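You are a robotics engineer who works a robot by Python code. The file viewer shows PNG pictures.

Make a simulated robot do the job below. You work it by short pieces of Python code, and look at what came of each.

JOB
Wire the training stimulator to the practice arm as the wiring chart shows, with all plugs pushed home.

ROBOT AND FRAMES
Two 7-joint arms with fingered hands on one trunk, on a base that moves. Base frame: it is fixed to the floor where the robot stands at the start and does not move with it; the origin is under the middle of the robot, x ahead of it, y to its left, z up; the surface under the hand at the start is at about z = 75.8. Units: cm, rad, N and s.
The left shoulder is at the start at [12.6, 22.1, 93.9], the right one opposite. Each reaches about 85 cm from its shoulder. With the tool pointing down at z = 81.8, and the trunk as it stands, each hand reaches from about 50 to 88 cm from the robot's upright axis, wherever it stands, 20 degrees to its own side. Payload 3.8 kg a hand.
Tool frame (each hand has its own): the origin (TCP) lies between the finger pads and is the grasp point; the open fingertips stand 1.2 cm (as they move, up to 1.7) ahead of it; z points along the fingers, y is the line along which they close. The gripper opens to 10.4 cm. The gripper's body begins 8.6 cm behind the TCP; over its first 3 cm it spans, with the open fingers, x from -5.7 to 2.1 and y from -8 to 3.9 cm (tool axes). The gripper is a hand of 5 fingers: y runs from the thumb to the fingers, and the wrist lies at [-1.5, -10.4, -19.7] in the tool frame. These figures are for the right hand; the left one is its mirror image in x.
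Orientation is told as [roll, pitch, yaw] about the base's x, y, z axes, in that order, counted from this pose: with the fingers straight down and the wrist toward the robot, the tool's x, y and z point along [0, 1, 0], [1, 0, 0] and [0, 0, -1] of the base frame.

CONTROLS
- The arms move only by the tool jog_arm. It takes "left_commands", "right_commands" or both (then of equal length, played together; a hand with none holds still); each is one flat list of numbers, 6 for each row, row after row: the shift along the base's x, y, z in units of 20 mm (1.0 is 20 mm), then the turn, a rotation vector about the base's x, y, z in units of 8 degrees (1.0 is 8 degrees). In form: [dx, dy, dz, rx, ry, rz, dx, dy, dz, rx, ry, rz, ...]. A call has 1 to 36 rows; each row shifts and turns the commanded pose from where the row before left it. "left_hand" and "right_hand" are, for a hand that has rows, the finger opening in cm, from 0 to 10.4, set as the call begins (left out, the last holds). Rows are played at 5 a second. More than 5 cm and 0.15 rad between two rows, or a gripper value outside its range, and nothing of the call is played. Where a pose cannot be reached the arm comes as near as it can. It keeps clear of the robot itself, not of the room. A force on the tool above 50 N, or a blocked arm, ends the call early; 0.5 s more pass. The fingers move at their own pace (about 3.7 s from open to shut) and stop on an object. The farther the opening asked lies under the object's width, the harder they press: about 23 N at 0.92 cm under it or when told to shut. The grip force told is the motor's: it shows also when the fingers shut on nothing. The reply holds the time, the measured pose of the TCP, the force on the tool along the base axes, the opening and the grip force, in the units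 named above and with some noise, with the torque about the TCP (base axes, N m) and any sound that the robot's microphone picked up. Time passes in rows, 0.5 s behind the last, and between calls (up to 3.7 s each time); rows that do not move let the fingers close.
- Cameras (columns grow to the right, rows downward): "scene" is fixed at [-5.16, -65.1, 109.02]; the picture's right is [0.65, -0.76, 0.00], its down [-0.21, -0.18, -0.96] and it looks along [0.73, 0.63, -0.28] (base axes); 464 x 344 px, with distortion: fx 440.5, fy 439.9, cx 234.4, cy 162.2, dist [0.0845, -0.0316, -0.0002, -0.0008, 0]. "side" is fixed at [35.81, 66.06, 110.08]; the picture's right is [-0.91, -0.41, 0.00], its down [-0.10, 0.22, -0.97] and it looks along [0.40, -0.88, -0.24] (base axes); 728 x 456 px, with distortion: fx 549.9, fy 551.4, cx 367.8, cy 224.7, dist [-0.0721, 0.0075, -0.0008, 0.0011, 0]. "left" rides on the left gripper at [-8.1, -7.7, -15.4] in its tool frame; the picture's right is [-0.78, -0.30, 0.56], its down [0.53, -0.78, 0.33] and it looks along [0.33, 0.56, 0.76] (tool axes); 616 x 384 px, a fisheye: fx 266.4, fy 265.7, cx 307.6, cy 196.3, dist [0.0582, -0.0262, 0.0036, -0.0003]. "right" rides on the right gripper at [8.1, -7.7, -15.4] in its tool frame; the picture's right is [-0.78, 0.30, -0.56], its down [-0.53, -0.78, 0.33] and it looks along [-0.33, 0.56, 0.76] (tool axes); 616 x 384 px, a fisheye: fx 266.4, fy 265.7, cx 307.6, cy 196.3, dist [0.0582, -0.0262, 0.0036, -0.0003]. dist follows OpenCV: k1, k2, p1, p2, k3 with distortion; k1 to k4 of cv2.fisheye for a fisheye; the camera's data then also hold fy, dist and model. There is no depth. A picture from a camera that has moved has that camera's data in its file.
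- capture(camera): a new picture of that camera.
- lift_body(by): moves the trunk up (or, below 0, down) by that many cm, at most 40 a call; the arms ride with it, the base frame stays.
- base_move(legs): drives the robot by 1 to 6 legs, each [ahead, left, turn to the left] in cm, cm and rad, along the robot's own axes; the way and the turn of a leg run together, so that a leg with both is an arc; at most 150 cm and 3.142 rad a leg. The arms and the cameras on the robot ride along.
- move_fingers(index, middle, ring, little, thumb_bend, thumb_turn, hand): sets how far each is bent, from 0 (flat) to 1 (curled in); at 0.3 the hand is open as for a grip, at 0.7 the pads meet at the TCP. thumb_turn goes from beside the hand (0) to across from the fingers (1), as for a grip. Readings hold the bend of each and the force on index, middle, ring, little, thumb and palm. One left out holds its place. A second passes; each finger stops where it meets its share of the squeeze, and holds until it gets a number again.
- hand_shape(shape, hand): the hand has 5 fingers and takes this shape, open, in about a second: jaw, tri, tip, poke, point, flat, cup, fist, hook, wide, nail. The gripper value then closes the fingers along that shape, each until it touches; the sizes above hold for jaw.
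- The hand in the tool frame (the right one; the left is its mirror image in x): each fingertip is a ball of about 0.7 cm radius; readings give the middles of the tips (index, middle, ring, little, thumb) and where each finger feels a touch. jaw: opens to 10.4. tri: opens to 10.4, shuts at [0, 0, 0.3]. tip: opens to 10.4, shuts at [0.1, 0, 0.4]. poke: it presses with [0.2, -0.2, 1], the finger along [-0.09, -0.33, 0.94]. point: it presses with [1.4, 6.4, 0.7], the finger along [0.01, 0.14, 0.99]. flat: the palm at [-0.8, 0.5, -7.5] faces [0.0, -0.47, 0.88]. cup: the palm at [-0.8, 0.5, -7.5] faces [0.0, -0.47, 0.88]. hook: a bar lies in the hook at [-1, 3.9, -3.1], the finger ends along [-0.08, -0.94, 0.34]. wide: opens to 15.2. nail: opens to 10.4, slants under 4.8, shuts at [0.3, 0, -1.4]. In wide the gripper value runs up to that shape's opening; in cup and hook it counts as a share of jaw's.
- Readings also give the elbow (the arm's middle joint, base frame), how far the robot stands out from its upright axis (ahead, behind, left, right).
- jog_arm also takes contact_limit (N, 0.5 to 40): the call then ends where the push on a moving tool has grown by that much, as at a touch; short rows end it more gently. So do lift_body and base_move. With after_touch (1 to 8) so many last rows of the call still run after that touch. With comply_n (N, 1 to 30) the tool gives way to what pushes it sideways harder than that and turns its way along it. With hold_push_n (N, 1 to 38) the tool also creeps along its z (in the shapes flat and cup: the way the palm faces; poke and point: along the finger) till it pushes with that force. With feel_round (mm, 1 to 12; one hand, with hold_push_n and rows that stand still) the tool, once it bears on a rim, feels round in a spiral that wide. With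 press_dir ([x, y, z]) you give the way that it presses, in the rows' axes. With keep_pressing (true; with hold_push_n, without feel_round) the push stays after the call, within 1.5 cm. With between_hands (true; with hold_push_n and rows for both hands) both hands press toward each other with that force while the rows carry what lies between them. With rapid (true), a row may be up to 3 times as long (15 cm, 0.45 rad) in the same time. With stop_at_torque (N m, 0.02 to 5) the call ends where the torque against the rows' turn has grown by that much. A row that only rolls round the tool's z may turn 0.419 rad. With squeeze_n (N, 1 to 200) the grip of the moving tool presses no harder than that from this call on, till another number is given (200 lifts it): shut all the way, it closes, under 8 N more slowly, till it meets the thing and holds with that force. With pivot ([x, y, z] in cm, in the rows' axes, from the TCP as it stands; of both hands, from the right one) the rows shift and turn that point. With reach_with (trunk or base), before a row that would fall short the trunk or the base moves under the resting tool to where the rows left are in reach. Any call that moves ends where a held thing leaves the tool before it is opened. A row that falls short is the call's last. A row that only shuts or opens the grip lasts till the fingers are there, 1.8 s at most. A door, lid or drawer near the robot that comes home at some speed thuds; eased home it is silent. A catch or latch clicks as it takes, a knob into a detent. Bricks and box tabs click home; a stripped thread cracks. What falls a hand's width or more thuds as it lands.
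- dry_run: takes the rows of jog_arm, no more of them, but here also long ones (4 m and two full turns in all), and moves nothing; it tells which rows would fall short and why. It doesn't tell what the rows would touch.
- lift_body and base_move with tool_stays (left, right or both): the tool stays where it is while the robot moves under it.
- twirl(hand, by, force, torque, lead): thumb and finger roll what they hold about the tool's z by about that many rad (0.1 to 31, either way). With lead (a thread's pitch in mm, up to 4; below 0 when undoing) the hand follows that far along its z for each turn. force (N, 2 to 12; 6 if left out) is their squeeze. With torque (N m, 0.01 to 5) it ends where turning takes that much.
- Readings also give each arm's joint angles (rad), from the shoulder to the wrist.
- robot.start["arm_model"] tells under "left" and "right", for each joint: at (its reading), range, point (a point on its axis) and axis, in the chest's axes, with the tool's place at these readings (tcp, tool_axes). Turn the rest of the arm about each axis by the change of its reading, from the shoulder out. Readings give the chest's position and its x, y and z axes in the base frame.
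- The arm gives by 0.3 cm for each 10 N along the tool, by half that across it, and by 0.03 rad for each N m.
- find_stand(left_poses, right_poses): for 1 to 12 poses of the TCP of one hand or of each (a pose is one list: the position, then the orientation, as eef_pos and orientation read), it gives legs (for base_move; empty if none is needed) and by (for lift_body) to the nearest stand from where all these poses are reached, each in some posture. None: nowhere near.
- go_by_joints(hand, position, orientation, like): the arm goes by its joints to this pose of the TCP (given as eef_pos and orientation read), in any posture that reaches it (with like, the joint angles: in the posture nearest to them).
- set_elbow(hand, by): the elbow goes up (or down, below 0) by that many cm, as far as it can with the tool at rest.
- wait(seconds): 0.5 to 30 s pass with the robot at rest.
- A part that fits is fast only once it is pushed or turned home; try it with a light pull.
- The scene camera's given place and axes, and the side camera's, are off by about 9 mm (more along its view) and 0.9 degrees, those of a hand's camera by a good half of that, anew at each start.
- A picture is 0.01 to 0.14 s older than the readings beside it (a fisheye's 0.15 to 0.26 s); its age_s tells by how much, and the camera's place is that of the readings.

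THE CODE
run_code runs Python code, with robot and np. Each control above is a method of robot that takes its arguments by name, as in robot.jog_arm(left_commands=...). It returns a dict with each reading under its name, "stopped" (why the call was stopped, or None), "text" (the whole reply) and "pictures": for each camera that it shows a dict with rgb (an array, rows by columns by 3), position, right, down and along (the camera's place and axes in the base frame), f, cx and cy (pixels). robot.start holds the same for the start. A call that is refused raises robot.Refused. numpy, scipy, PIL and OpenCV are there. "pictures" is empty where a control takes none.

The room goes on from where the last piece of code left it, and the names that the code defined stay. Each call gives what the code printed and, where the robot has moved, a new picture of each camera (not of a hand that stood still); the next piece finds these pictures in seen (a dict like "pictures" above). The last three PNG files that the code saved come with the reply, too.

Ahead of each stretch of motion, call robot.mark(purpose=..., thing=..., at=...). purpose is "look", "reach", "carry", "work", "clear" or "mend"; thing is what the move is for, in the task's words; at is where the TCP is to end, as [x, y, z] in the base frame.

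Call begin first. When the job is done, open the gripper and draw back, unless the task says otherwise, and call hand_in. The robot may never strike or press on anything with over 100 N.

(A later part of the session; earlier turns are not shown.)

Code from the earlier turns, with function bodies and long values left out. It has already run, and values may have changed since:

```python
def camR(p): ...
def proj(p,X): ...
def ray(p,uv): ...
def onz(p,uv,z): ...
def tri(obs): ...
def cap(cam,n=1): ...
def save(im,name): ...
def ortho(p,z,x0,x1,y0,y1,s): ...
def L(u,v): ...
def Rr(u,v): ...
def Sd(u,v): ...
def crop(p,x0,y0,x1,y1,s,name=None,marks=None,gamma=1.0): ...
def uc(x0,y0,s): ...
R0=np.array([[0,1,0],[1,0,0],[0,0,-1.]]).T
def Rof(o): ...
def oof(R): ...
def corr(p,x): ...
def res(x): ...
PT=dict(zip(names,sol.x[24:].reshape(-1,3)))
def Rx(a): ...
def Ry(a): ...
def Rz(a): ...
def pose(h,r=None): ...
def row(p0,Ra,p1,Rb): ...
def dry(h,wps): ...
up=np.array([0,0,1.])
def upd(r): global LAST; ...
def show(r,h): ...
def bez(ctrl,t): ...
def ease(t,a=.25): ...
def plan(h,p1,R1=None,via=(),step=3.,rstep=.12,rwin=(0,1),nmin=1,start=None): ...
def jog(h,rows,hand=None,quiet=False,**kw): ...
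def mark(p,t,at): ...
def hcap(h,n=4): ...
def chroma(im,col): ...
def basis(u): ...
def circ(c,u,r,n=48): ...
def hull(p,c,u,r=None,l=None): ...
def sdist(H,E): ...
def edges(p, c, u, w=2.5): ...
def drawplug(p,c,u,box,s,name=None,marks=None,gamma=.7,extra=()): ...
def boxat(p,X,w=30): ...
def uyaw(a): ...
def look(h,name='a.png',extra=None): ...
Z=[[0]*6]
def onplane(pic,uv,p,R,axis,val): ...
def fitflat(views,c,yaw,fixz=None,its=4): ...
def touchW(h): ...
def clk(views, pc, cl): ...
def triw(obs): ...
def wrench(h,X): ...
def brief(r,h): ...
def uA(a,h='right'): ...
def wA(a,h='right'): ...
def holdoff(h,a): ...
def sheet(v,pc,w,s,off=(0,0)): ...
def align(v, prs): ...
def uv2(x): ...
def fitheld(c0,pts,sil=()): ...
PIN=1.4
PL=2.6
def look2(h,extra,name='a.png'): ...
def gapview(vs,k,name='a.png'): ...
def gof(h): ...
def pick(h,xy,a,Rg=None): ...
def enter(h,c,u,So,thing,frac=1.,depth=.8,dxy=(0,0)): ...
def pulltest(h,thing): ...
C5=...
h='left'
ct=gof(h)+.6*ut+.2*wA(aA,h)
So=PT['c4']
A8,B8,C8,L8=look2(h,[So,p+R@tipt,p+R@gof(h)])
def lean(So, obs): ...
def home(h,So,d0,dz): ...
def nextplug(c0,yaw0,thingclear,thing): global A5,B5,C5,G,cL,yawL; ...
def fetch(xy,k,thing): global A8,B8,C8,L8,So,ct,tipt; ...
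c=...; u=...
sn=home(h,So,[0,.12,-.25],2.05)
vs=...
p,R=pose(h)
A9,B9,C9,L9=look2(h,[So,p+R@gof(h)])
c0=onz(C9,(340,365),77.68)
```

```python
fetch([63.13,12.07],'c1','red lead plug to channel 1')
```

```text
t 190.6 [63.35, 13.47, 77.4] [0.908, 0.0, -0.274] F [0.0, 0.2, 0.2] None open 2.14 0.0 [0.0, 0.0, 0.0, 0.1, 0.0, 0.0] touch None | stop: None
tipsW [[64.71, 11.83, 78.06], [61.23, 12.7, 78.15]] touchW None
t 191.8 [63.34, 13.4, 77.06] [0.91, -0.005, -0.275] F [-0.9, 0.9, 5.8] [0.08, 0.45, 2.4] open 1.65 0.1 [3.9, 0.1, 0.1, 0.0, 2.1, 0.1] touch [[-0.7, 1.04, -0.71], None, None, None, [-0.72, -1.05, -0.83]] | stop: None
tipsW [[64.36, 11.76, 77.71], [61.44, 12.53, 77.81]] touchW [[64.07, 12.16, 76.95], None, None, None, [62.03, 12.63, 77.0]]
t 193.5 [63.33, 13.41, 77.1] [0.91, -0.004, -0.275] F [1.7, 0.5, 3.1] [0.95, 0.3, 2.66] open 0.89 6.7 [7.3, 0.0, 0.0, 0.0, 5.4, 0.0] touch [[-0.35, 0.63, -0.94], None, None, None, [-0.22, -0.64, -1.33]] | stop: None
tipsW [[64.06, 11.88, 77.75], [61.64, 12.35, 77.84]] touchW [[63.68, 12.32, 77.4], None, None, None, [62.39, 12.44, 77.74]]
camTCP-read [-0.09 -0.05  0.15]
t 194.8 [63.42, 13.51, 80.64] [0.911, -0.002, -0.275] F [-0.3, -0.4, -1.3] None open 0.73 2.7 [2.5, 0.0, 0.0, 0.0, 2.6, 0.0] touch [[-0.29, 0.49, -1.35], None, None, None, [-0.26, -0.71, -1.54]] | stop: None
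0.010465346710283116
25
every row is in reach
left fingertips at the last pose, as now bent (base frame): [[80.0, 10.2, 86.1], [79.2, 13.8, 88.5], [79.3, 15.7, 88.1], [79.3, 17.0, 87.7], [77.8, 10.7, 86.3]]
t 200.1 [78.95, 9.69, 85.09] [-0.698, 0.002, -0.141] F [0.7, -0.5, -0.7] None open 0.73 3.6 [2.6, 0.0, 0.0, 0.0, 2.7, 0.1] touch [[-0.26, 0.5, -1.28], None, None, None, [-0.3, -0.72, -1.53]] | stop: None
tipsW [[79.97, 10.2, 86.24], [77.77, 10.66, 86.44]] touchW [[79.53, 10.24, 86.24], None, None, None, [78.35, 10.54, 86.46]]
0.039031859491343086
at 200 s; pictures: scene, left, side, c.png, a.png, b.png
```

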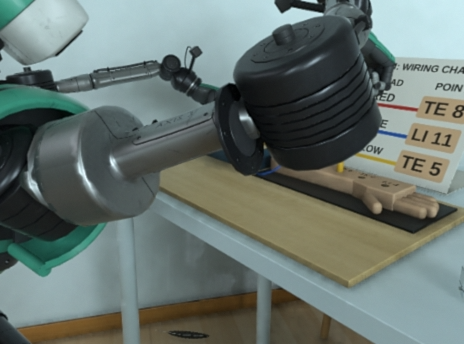

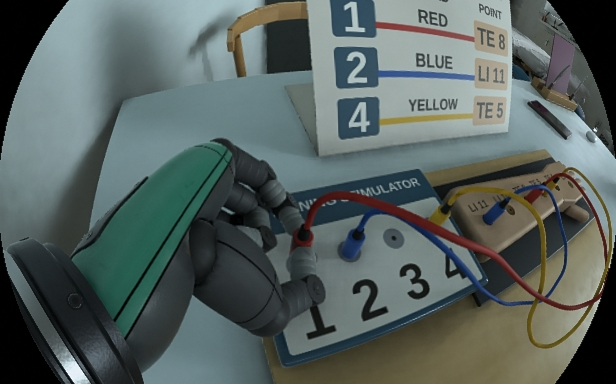

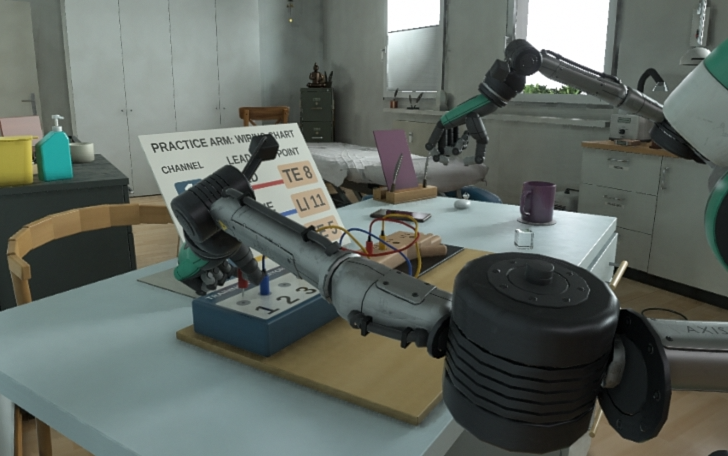

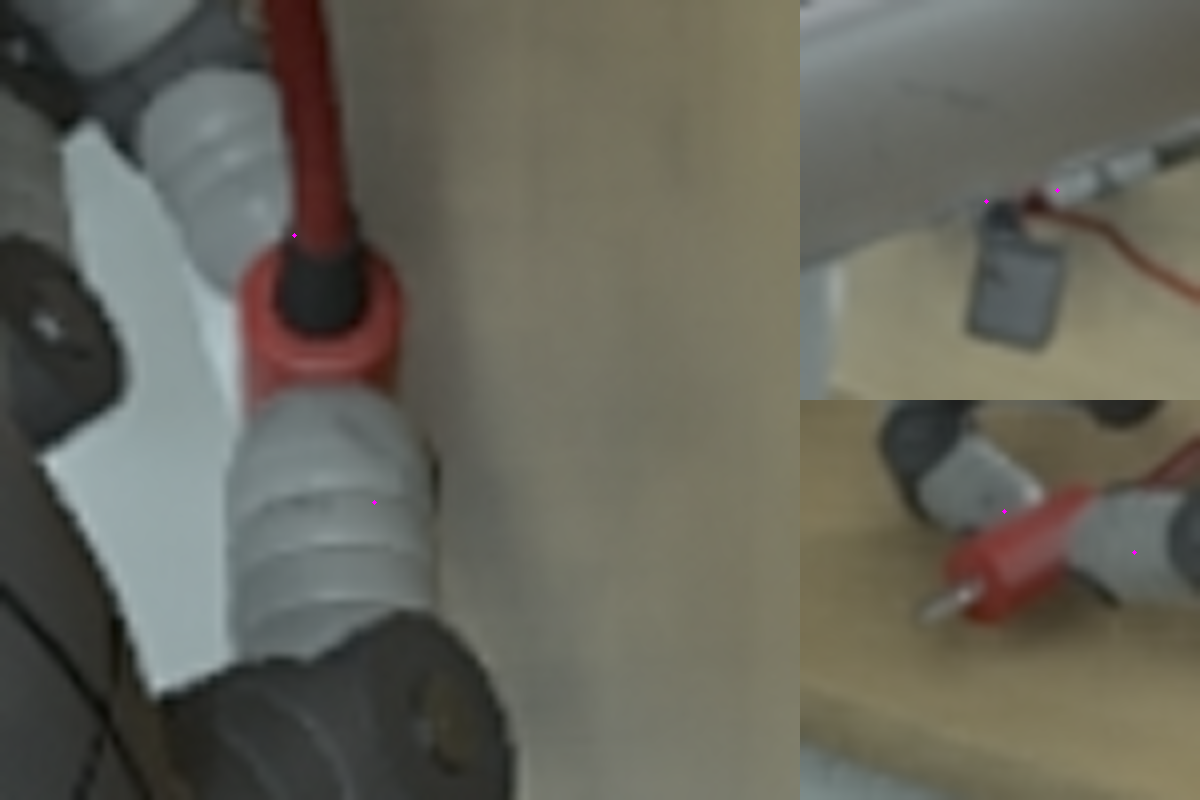

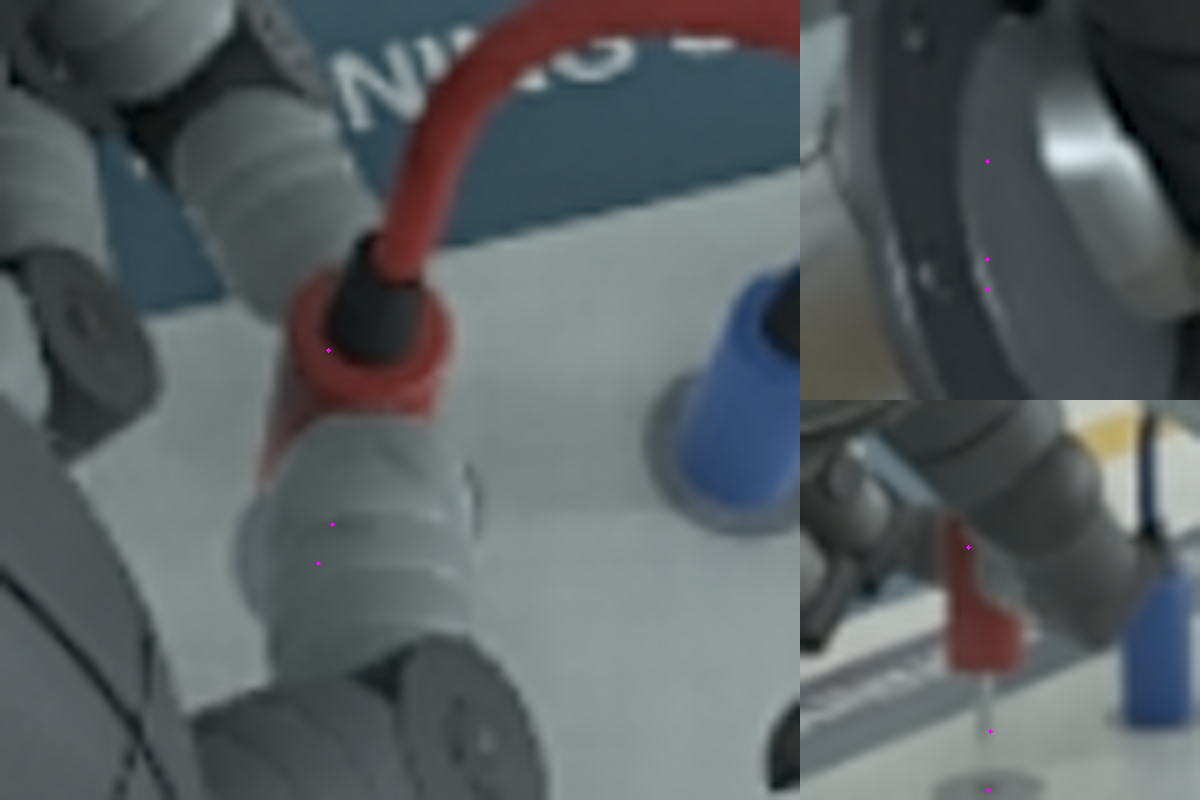

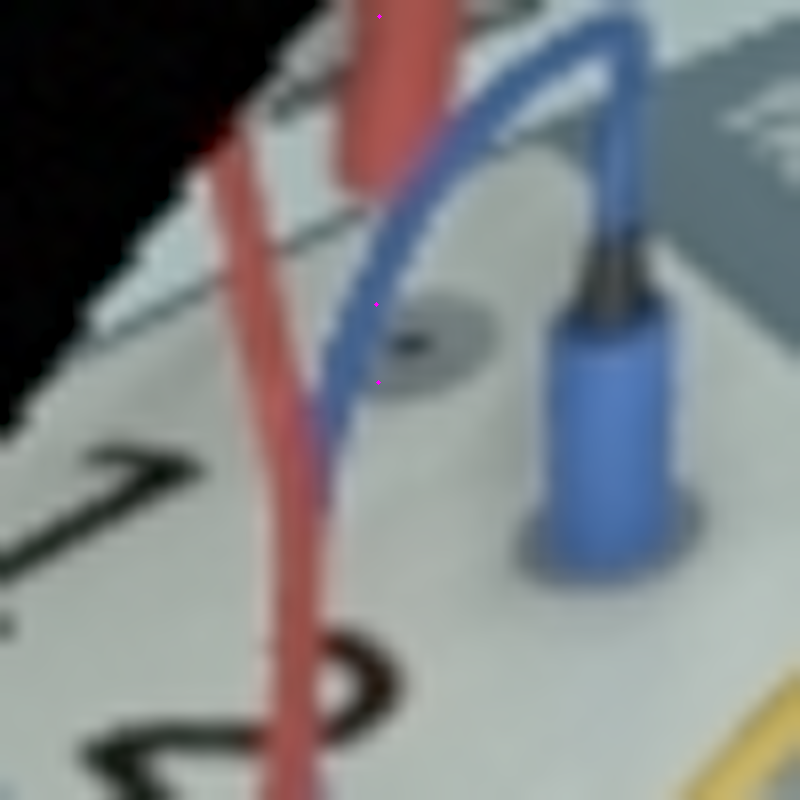

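```python
p,R=pose(h);fa=sheet(A8,p,50,8);fc=sheet(C8,p,25,8,(800,400));fl=sheet(L8,p,25,16)
Ca=align(C8,[(So,fc(989,791))]);La=align(L8,[(So,fl(408,345))]);Aa=align(A8,[(PT['c2'],fa(745,450)),(So,fa(337,555))])
c,u=fitheld(p+R@ct,[(Ca,PL/2,fc(986,665),.3),(Ca,PL/2+PIN,fc(989,745),.4),(Ca,-PL/2,fc(979,520),.6),(La,PL/2,fl(390,168),.4),(La,PL/2-2,fl(407,0),.5),(Aa,-PL/2,fa(368,337),1.)],[(Aa,[fa(258,480),fa(275,385),fa(436,410)])])
print(So,(c-p)@R,u@R)
save(np.hstack([drawplug(v,c,u,boxat(v,c-up,w),240//w,marks=proj(v,So)) for v,w in((Aa,30),(Ca,20),(La,20))]),'c.png')
if np.linalg.norm((c+u*2.7-So)[:2])<.6 and u[2]<-.985:
    enter(h,c,u,So,'red lead plug into channel 1',frac=.8)
    p,R=pose(h)
    A9,B9,C9,L9=look2(h,[So,So+3*up,p+R@gof(h)])
```

```text
align [0.02 0.   0.02]
align [-0.36  0.04 -0.26]
align [ 0.04  0.18 -0.04]
c [78.85 10.45 85.62] u [-0.008  0.035 -0.999] tip [78.83 10.54 82.92] res [-1.2  1.4 -0.8  1.1 -0.3 -0.6 -0.6 -1.2 -1.5 -1.4  0.  -1.1  1.6 -1.4
 -1.4 -0.1  0.2]
[78.98682698 10.33037334 82.06590992] [ 0.2248488  -0.20608975 -0.88263484] [ 0.66772676 -0.01100936  0.74432504]
pin meets face at TCP z 84.26
t 203.4 [79.06, 9.57, 83.56] [-0.722, -0.014, -0.141] F [-1.2, 0.3, 0.6] None open 0.82 5.0 [4.2, 0.0, 0.1, 0.0, 5.0, 0.0] touch [[-0.3, 0.55, -1.3], None, None, None, [-0.09, -0.71, -1.21]] | stop: stopped in row 9 (left hand): the force on the tool changed by as much as was asked; the commanded pose now lies on the row's line, as far along as the tool got
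tipsW [[80.17, 10.05, 84.88], [77.88, 10.57, 84.9]] touchW [[79.68, 10.12, 84.74], None, None, None, [78.45, 10.4, 84.52]]
at 203 s; pictures: scene, left, side, c.png, a.png, b.png
```

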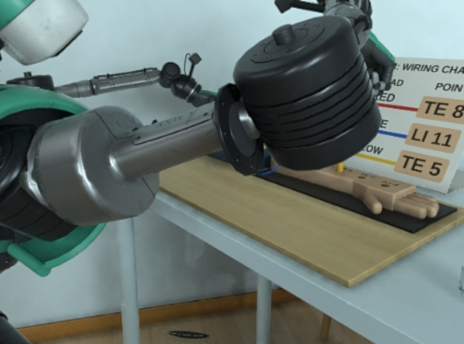

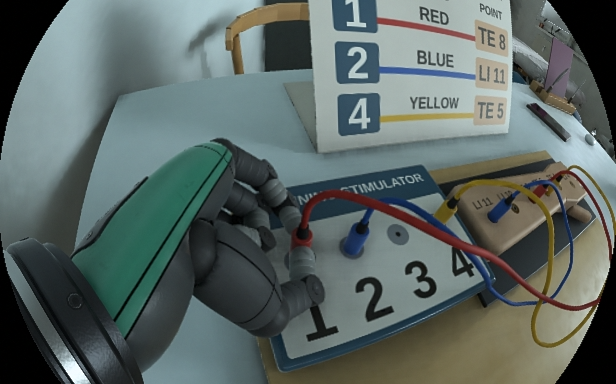

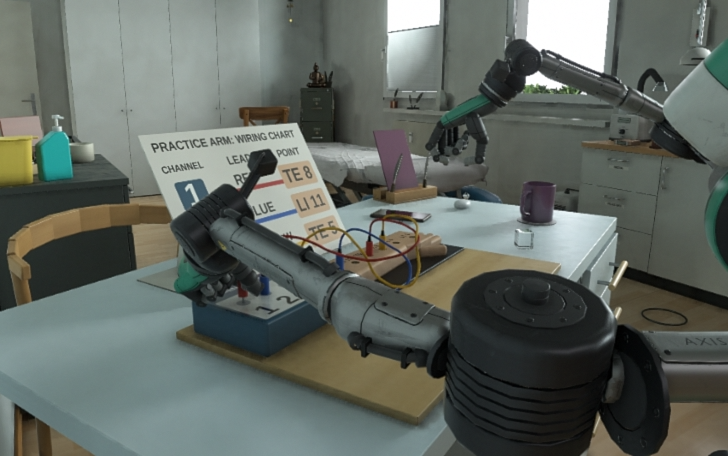

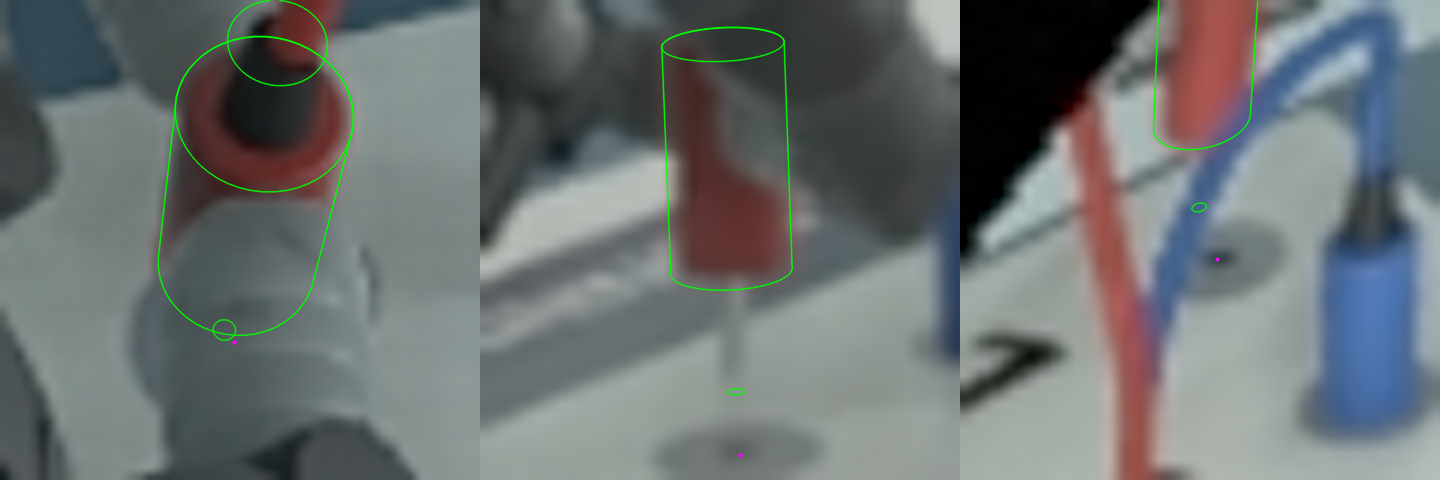

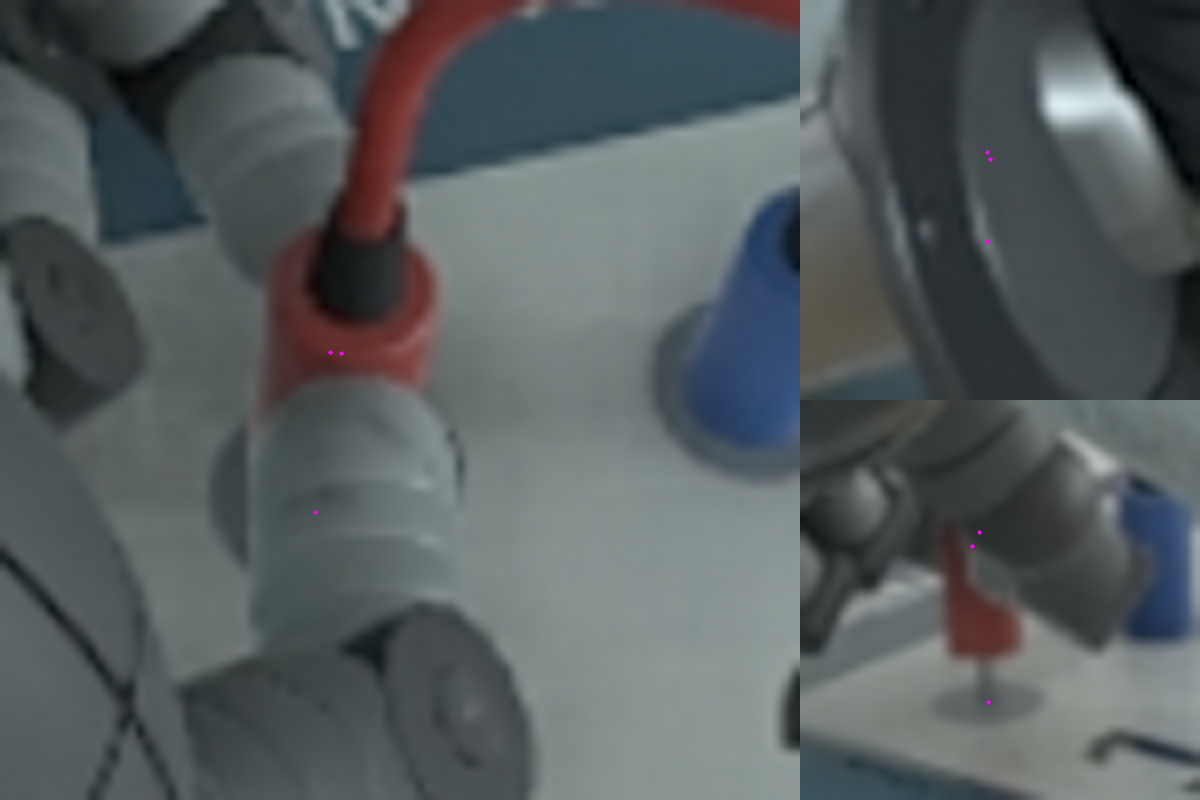

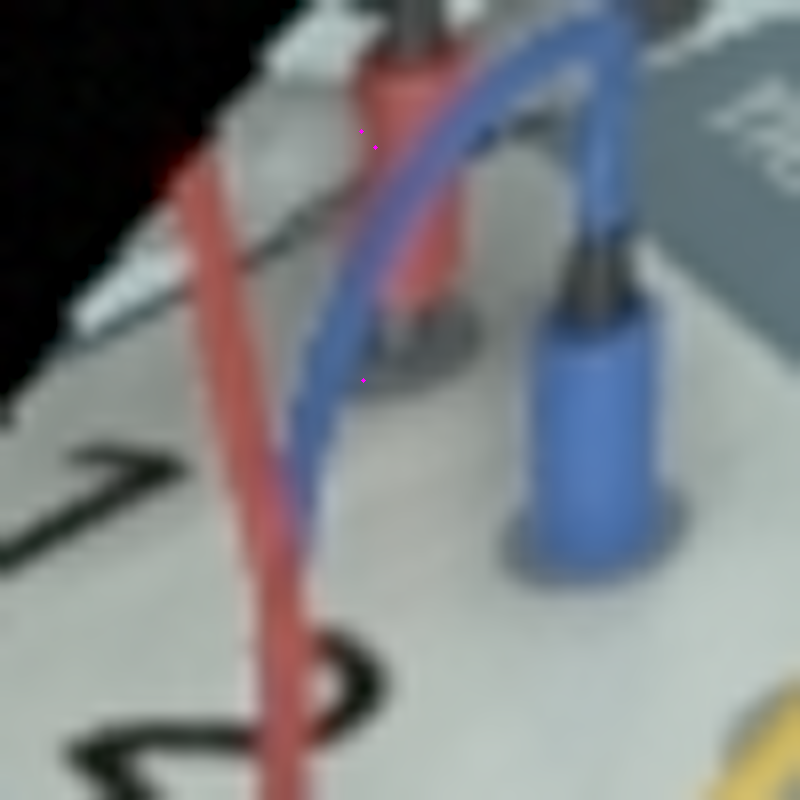

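```python
sn=home(h,So,[-.1,.15,-.3],2.05)
vs=[hcap('side',8),hcap('right',8)]
if sn:
    ok=pulltest(h,'the red plug in channel 1');vs+=[hcap('side',8),hcap('right',8)]
p,R=pose(h)
A9,B9,C9,L9=look2(h,[So,p+R@gof(h)]);gapview(vs,'c1','b.png')
```

```text
t 205.3 [79.02, 9.82, 82.33] [-0.728, -0.025, -0.14] F [-1.2, 0.2, 17.3] [0.85, 0.02, 16.04] open 0.81 23.1 [23.4, 0.1, 0.0, 0.1, 23.4, 0.1] touch [[0.0, 0.49, -0.89], None, None, None, [-0.19, -0.71, -1.0]] | stop: None
  >> heard: snap
tipsW [[80.12, 10.31, 83.66], [77.75, 10.79, 83.76]] touchW [[79.57, 10.34, 83.01], None, None, None, [78.37, 10.44, 83.18]]
F [ 0.85  0.02 16.04] M at socket [0.038 0.017 0.004]
t 207.1 [78.97, 9.69, 82.53] [-0.725, -0.011, -0.142] F [-0.6, -1.8, -2.0] [0.12, -1.05, -2.22] open 0.67 12.2 [10.6, 0.0, 0.0, 0.1, 10.4, 0.0] touch [[0.03, 0.48, -1.02], None, None, None, [-0.01, -0.69, -1.11]] | stop: None
at 207 s; pictures: scene, left, side, a.png, b.png
```

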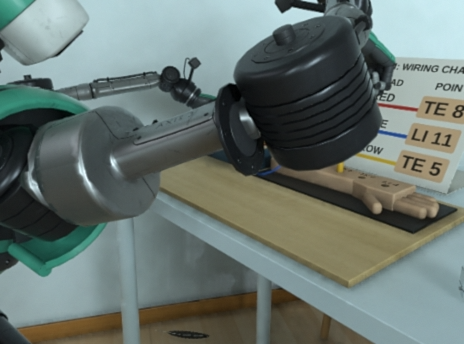

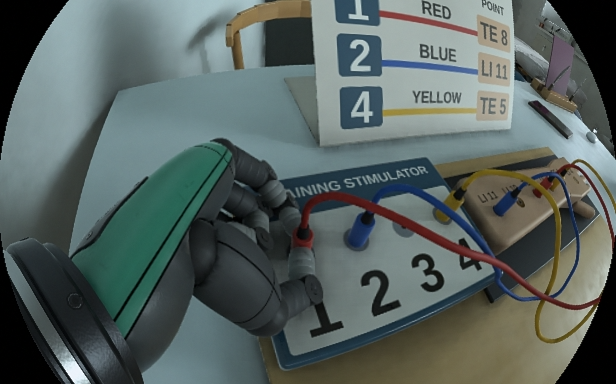

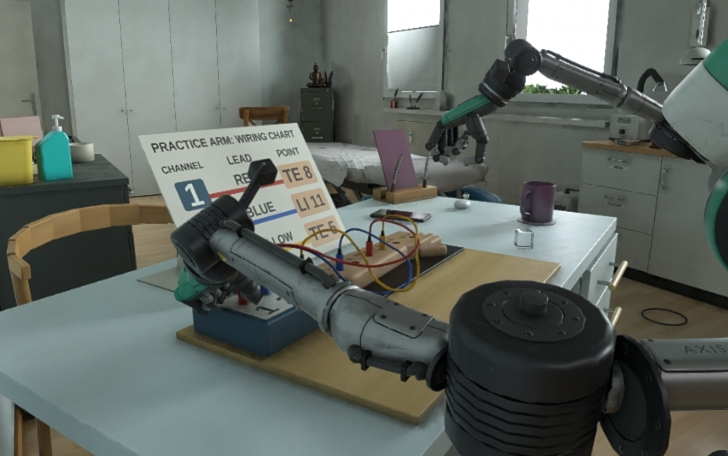

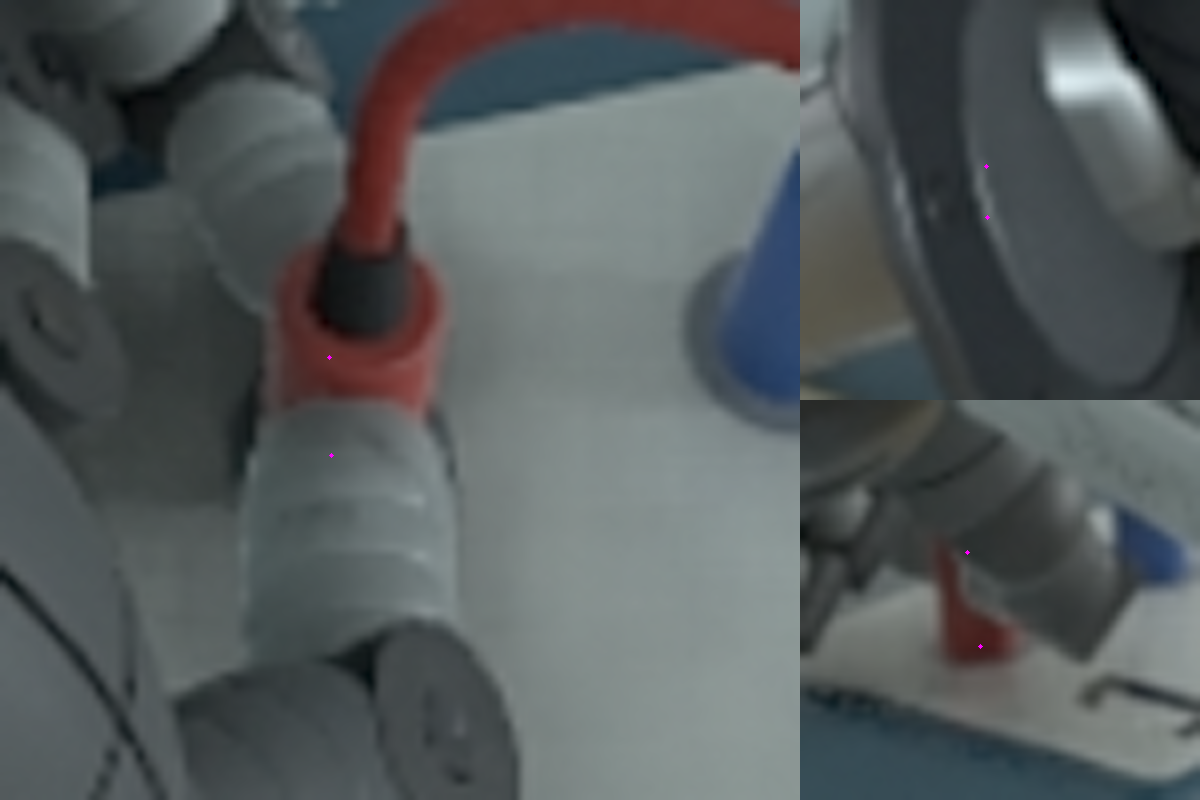

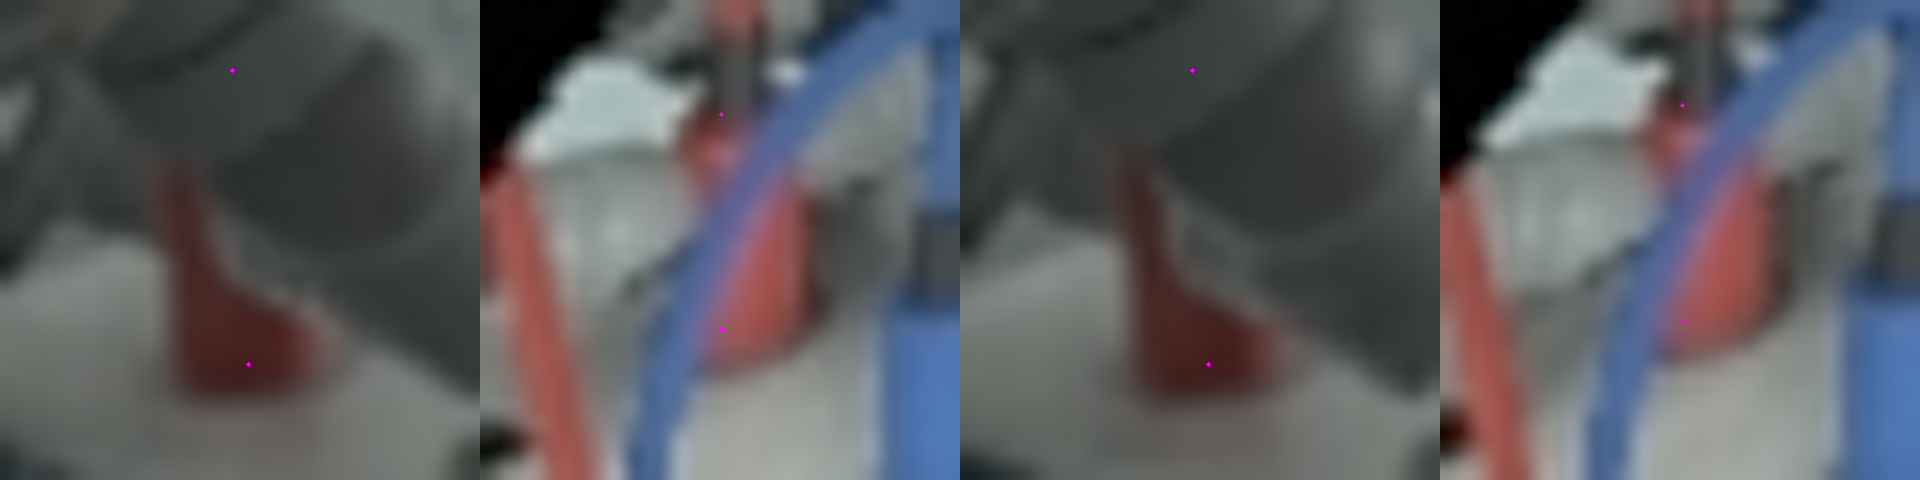

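```python
p,R=pose(h);q=np.array([54,14,100.]);Q=Rx(10)@R0
rows=plan(h,q,Q,via=[p+[1,9,2.5],p+[-4,13,13]],step=3.,rwin=(.2,1))
t=robot.dry_run(left_commands=[float(v) for v in rows.ravel()])['text'];print(t)
mark('clear','red lead plug in channel 1',q)
r=jog(h,np.vstack([[[0,0,-.07,0,0,0]],Z*3,rows,Z]),hand=4.0,squeeze_n=7,quiet=True);brief(r,h)
C=hcap('side',10);Rc=hcap('right',6);Lc=hcap('left',6)
ks=['c1','c2','c4','LI11','TE8','TE5']
ims=[crop(C,*boxat(C,PT[k]+up,15),14,gamma=.7,marks=proj(C,[PT[k],PT[k]+2.6*up])) for k in ks]
save(np.vstack([np.hstack(ims[:3]),np.hstack(ims[3:])]),'a.png')
crop(Rc,30,0,300,230,5,'b.png',gamma=.8);crop(C,180,190,480,370,4.5,'c.png',gamma=.8);
```

```text
every row is in reach
left fingertips at the last pose, as now bent (base frame): [[55.1, 13.6, 101.2], [53.9, 13.9, 106.0], [53.7, 15.4, 106.8], [53.6, 16.5, 107.6], [52.8, 13.7, 101.5]]
t 211.7 [54.11, 14.1, 99.87] [0.173, -0.006, 0.002] F [0.9, 0.0, -1.4] None open 4.06 0.0 [0.1, 0.0, 0.0, 0.0, 0.1, 0.0] touch None | stop: None
at 212 s; pictures: scene, left, side, a.png, b.png, c.png
```

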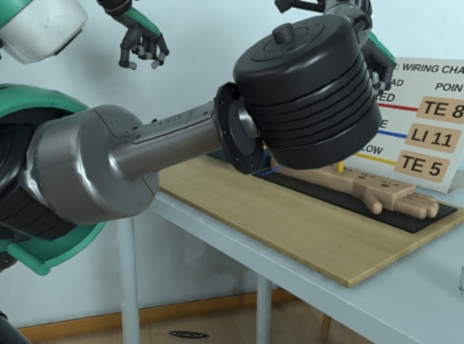

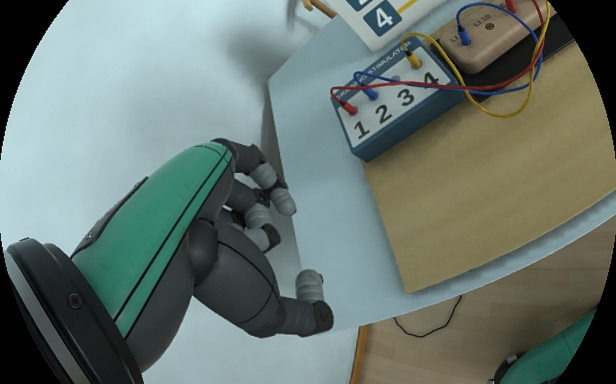

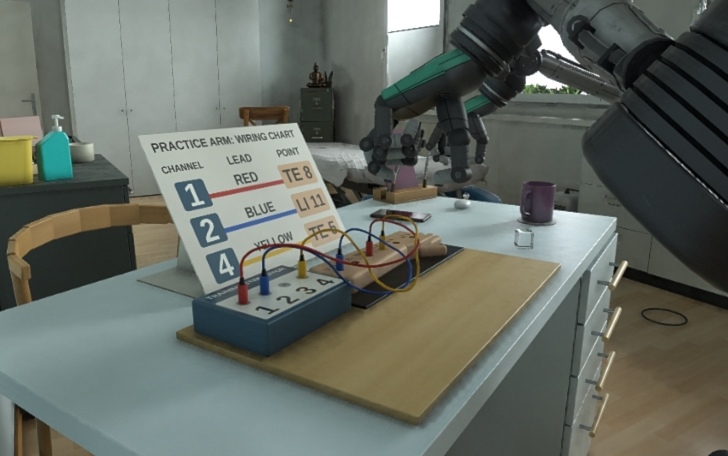

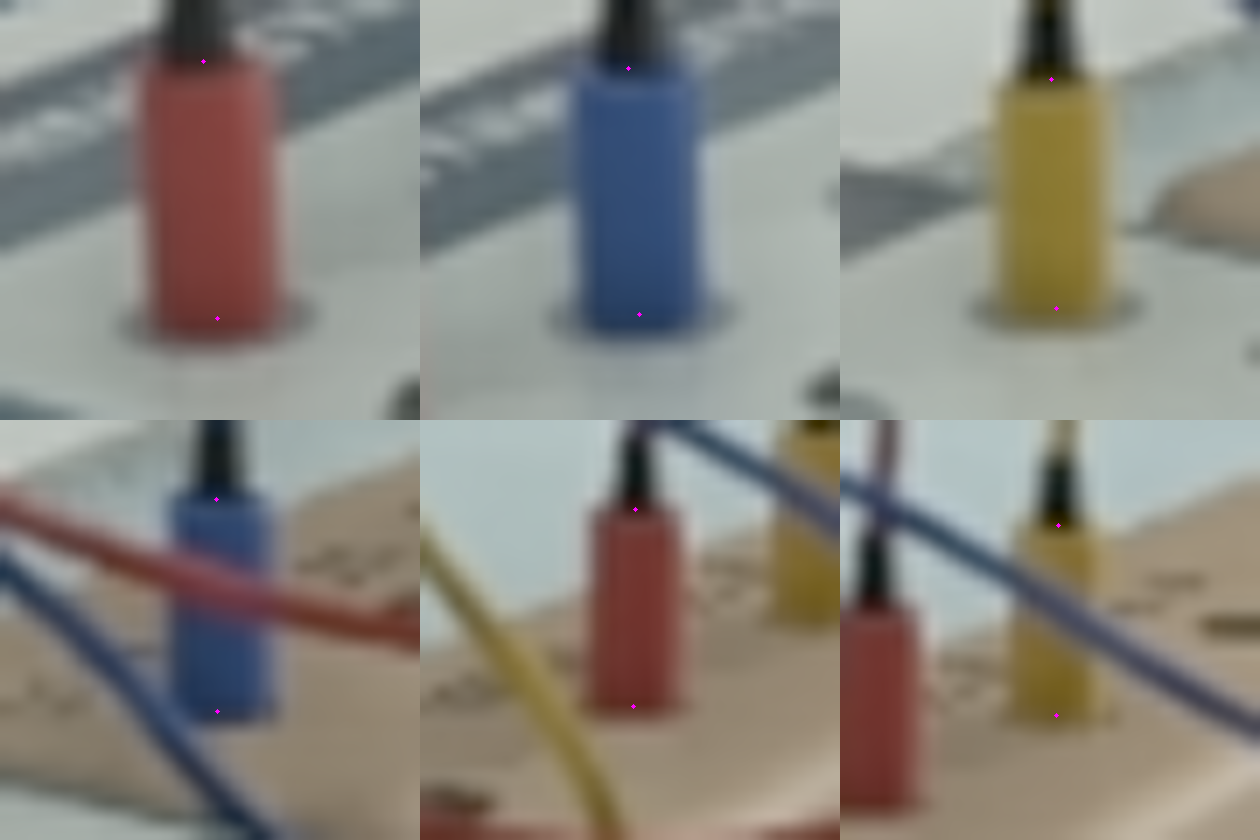

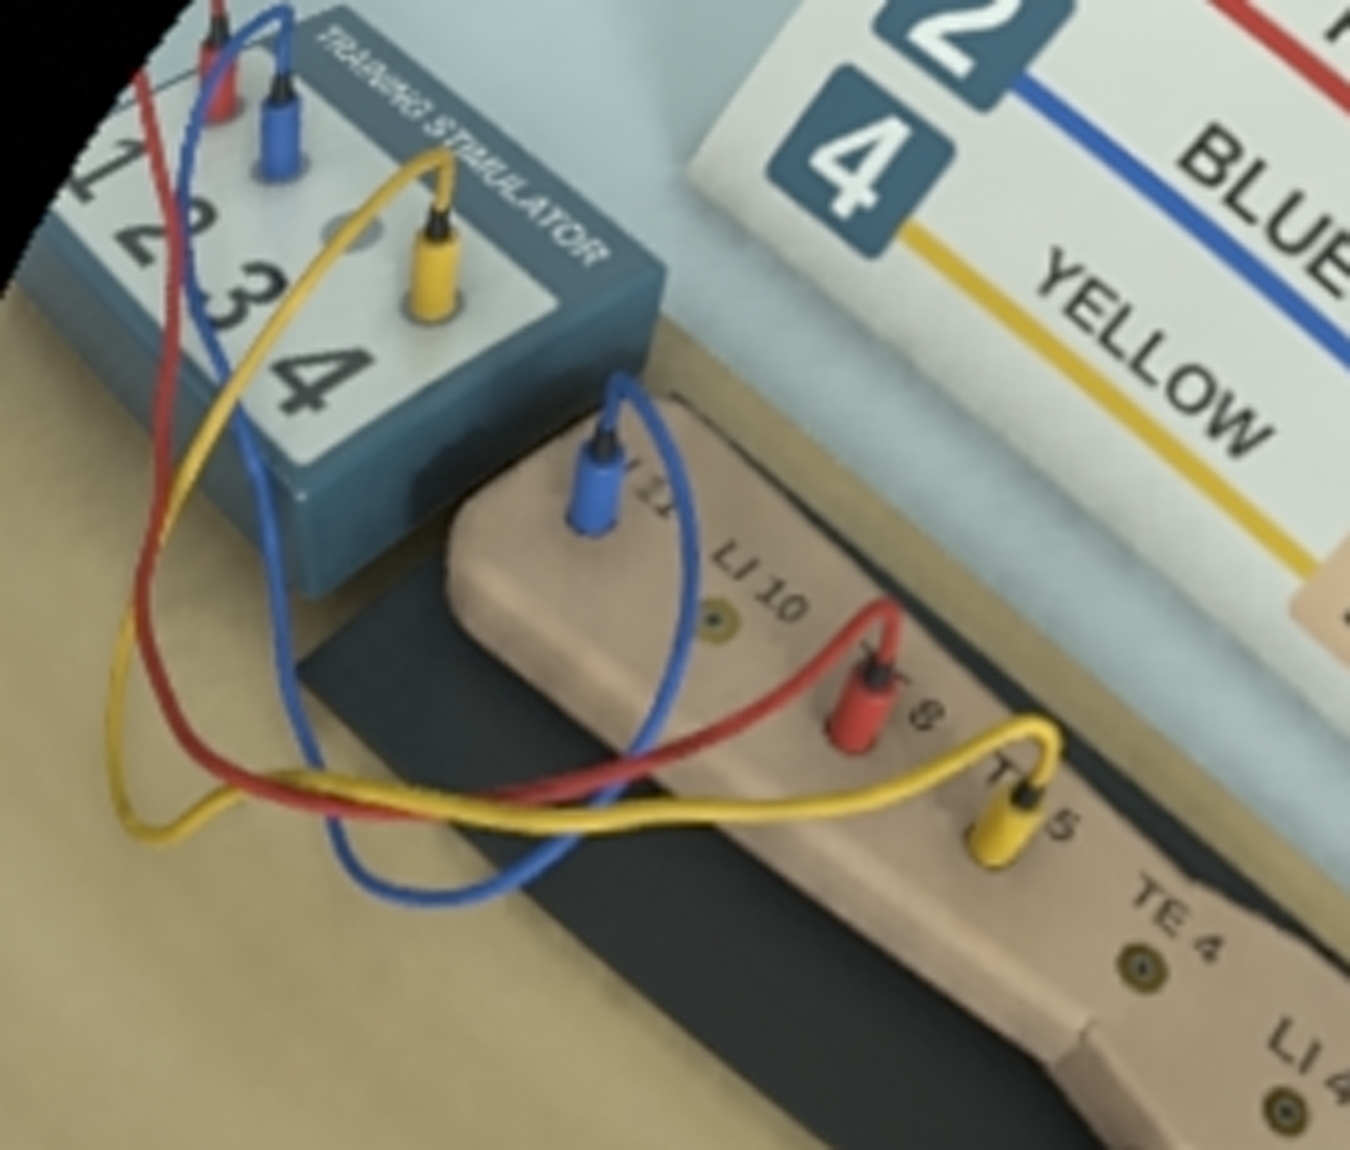

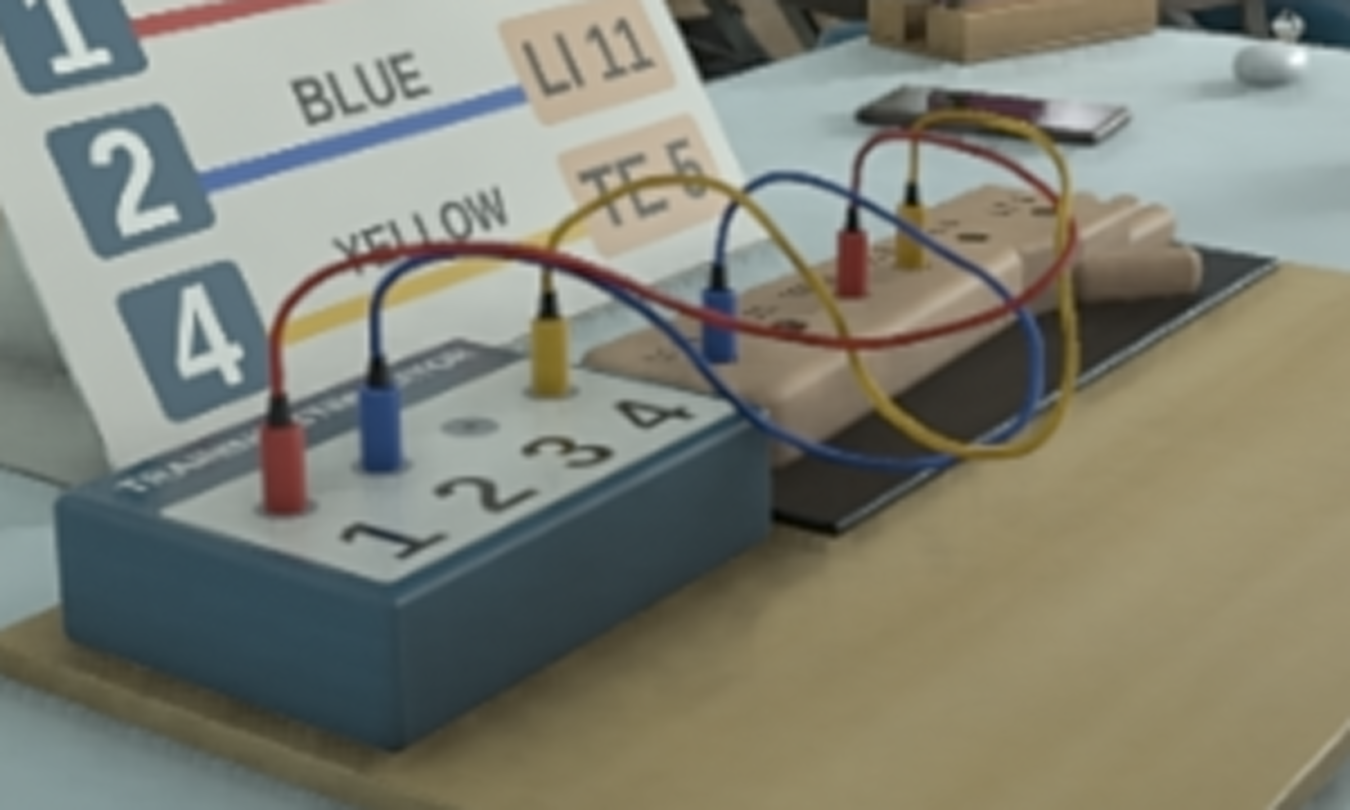

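Request:
hand_in()

```text
Handed in.
```

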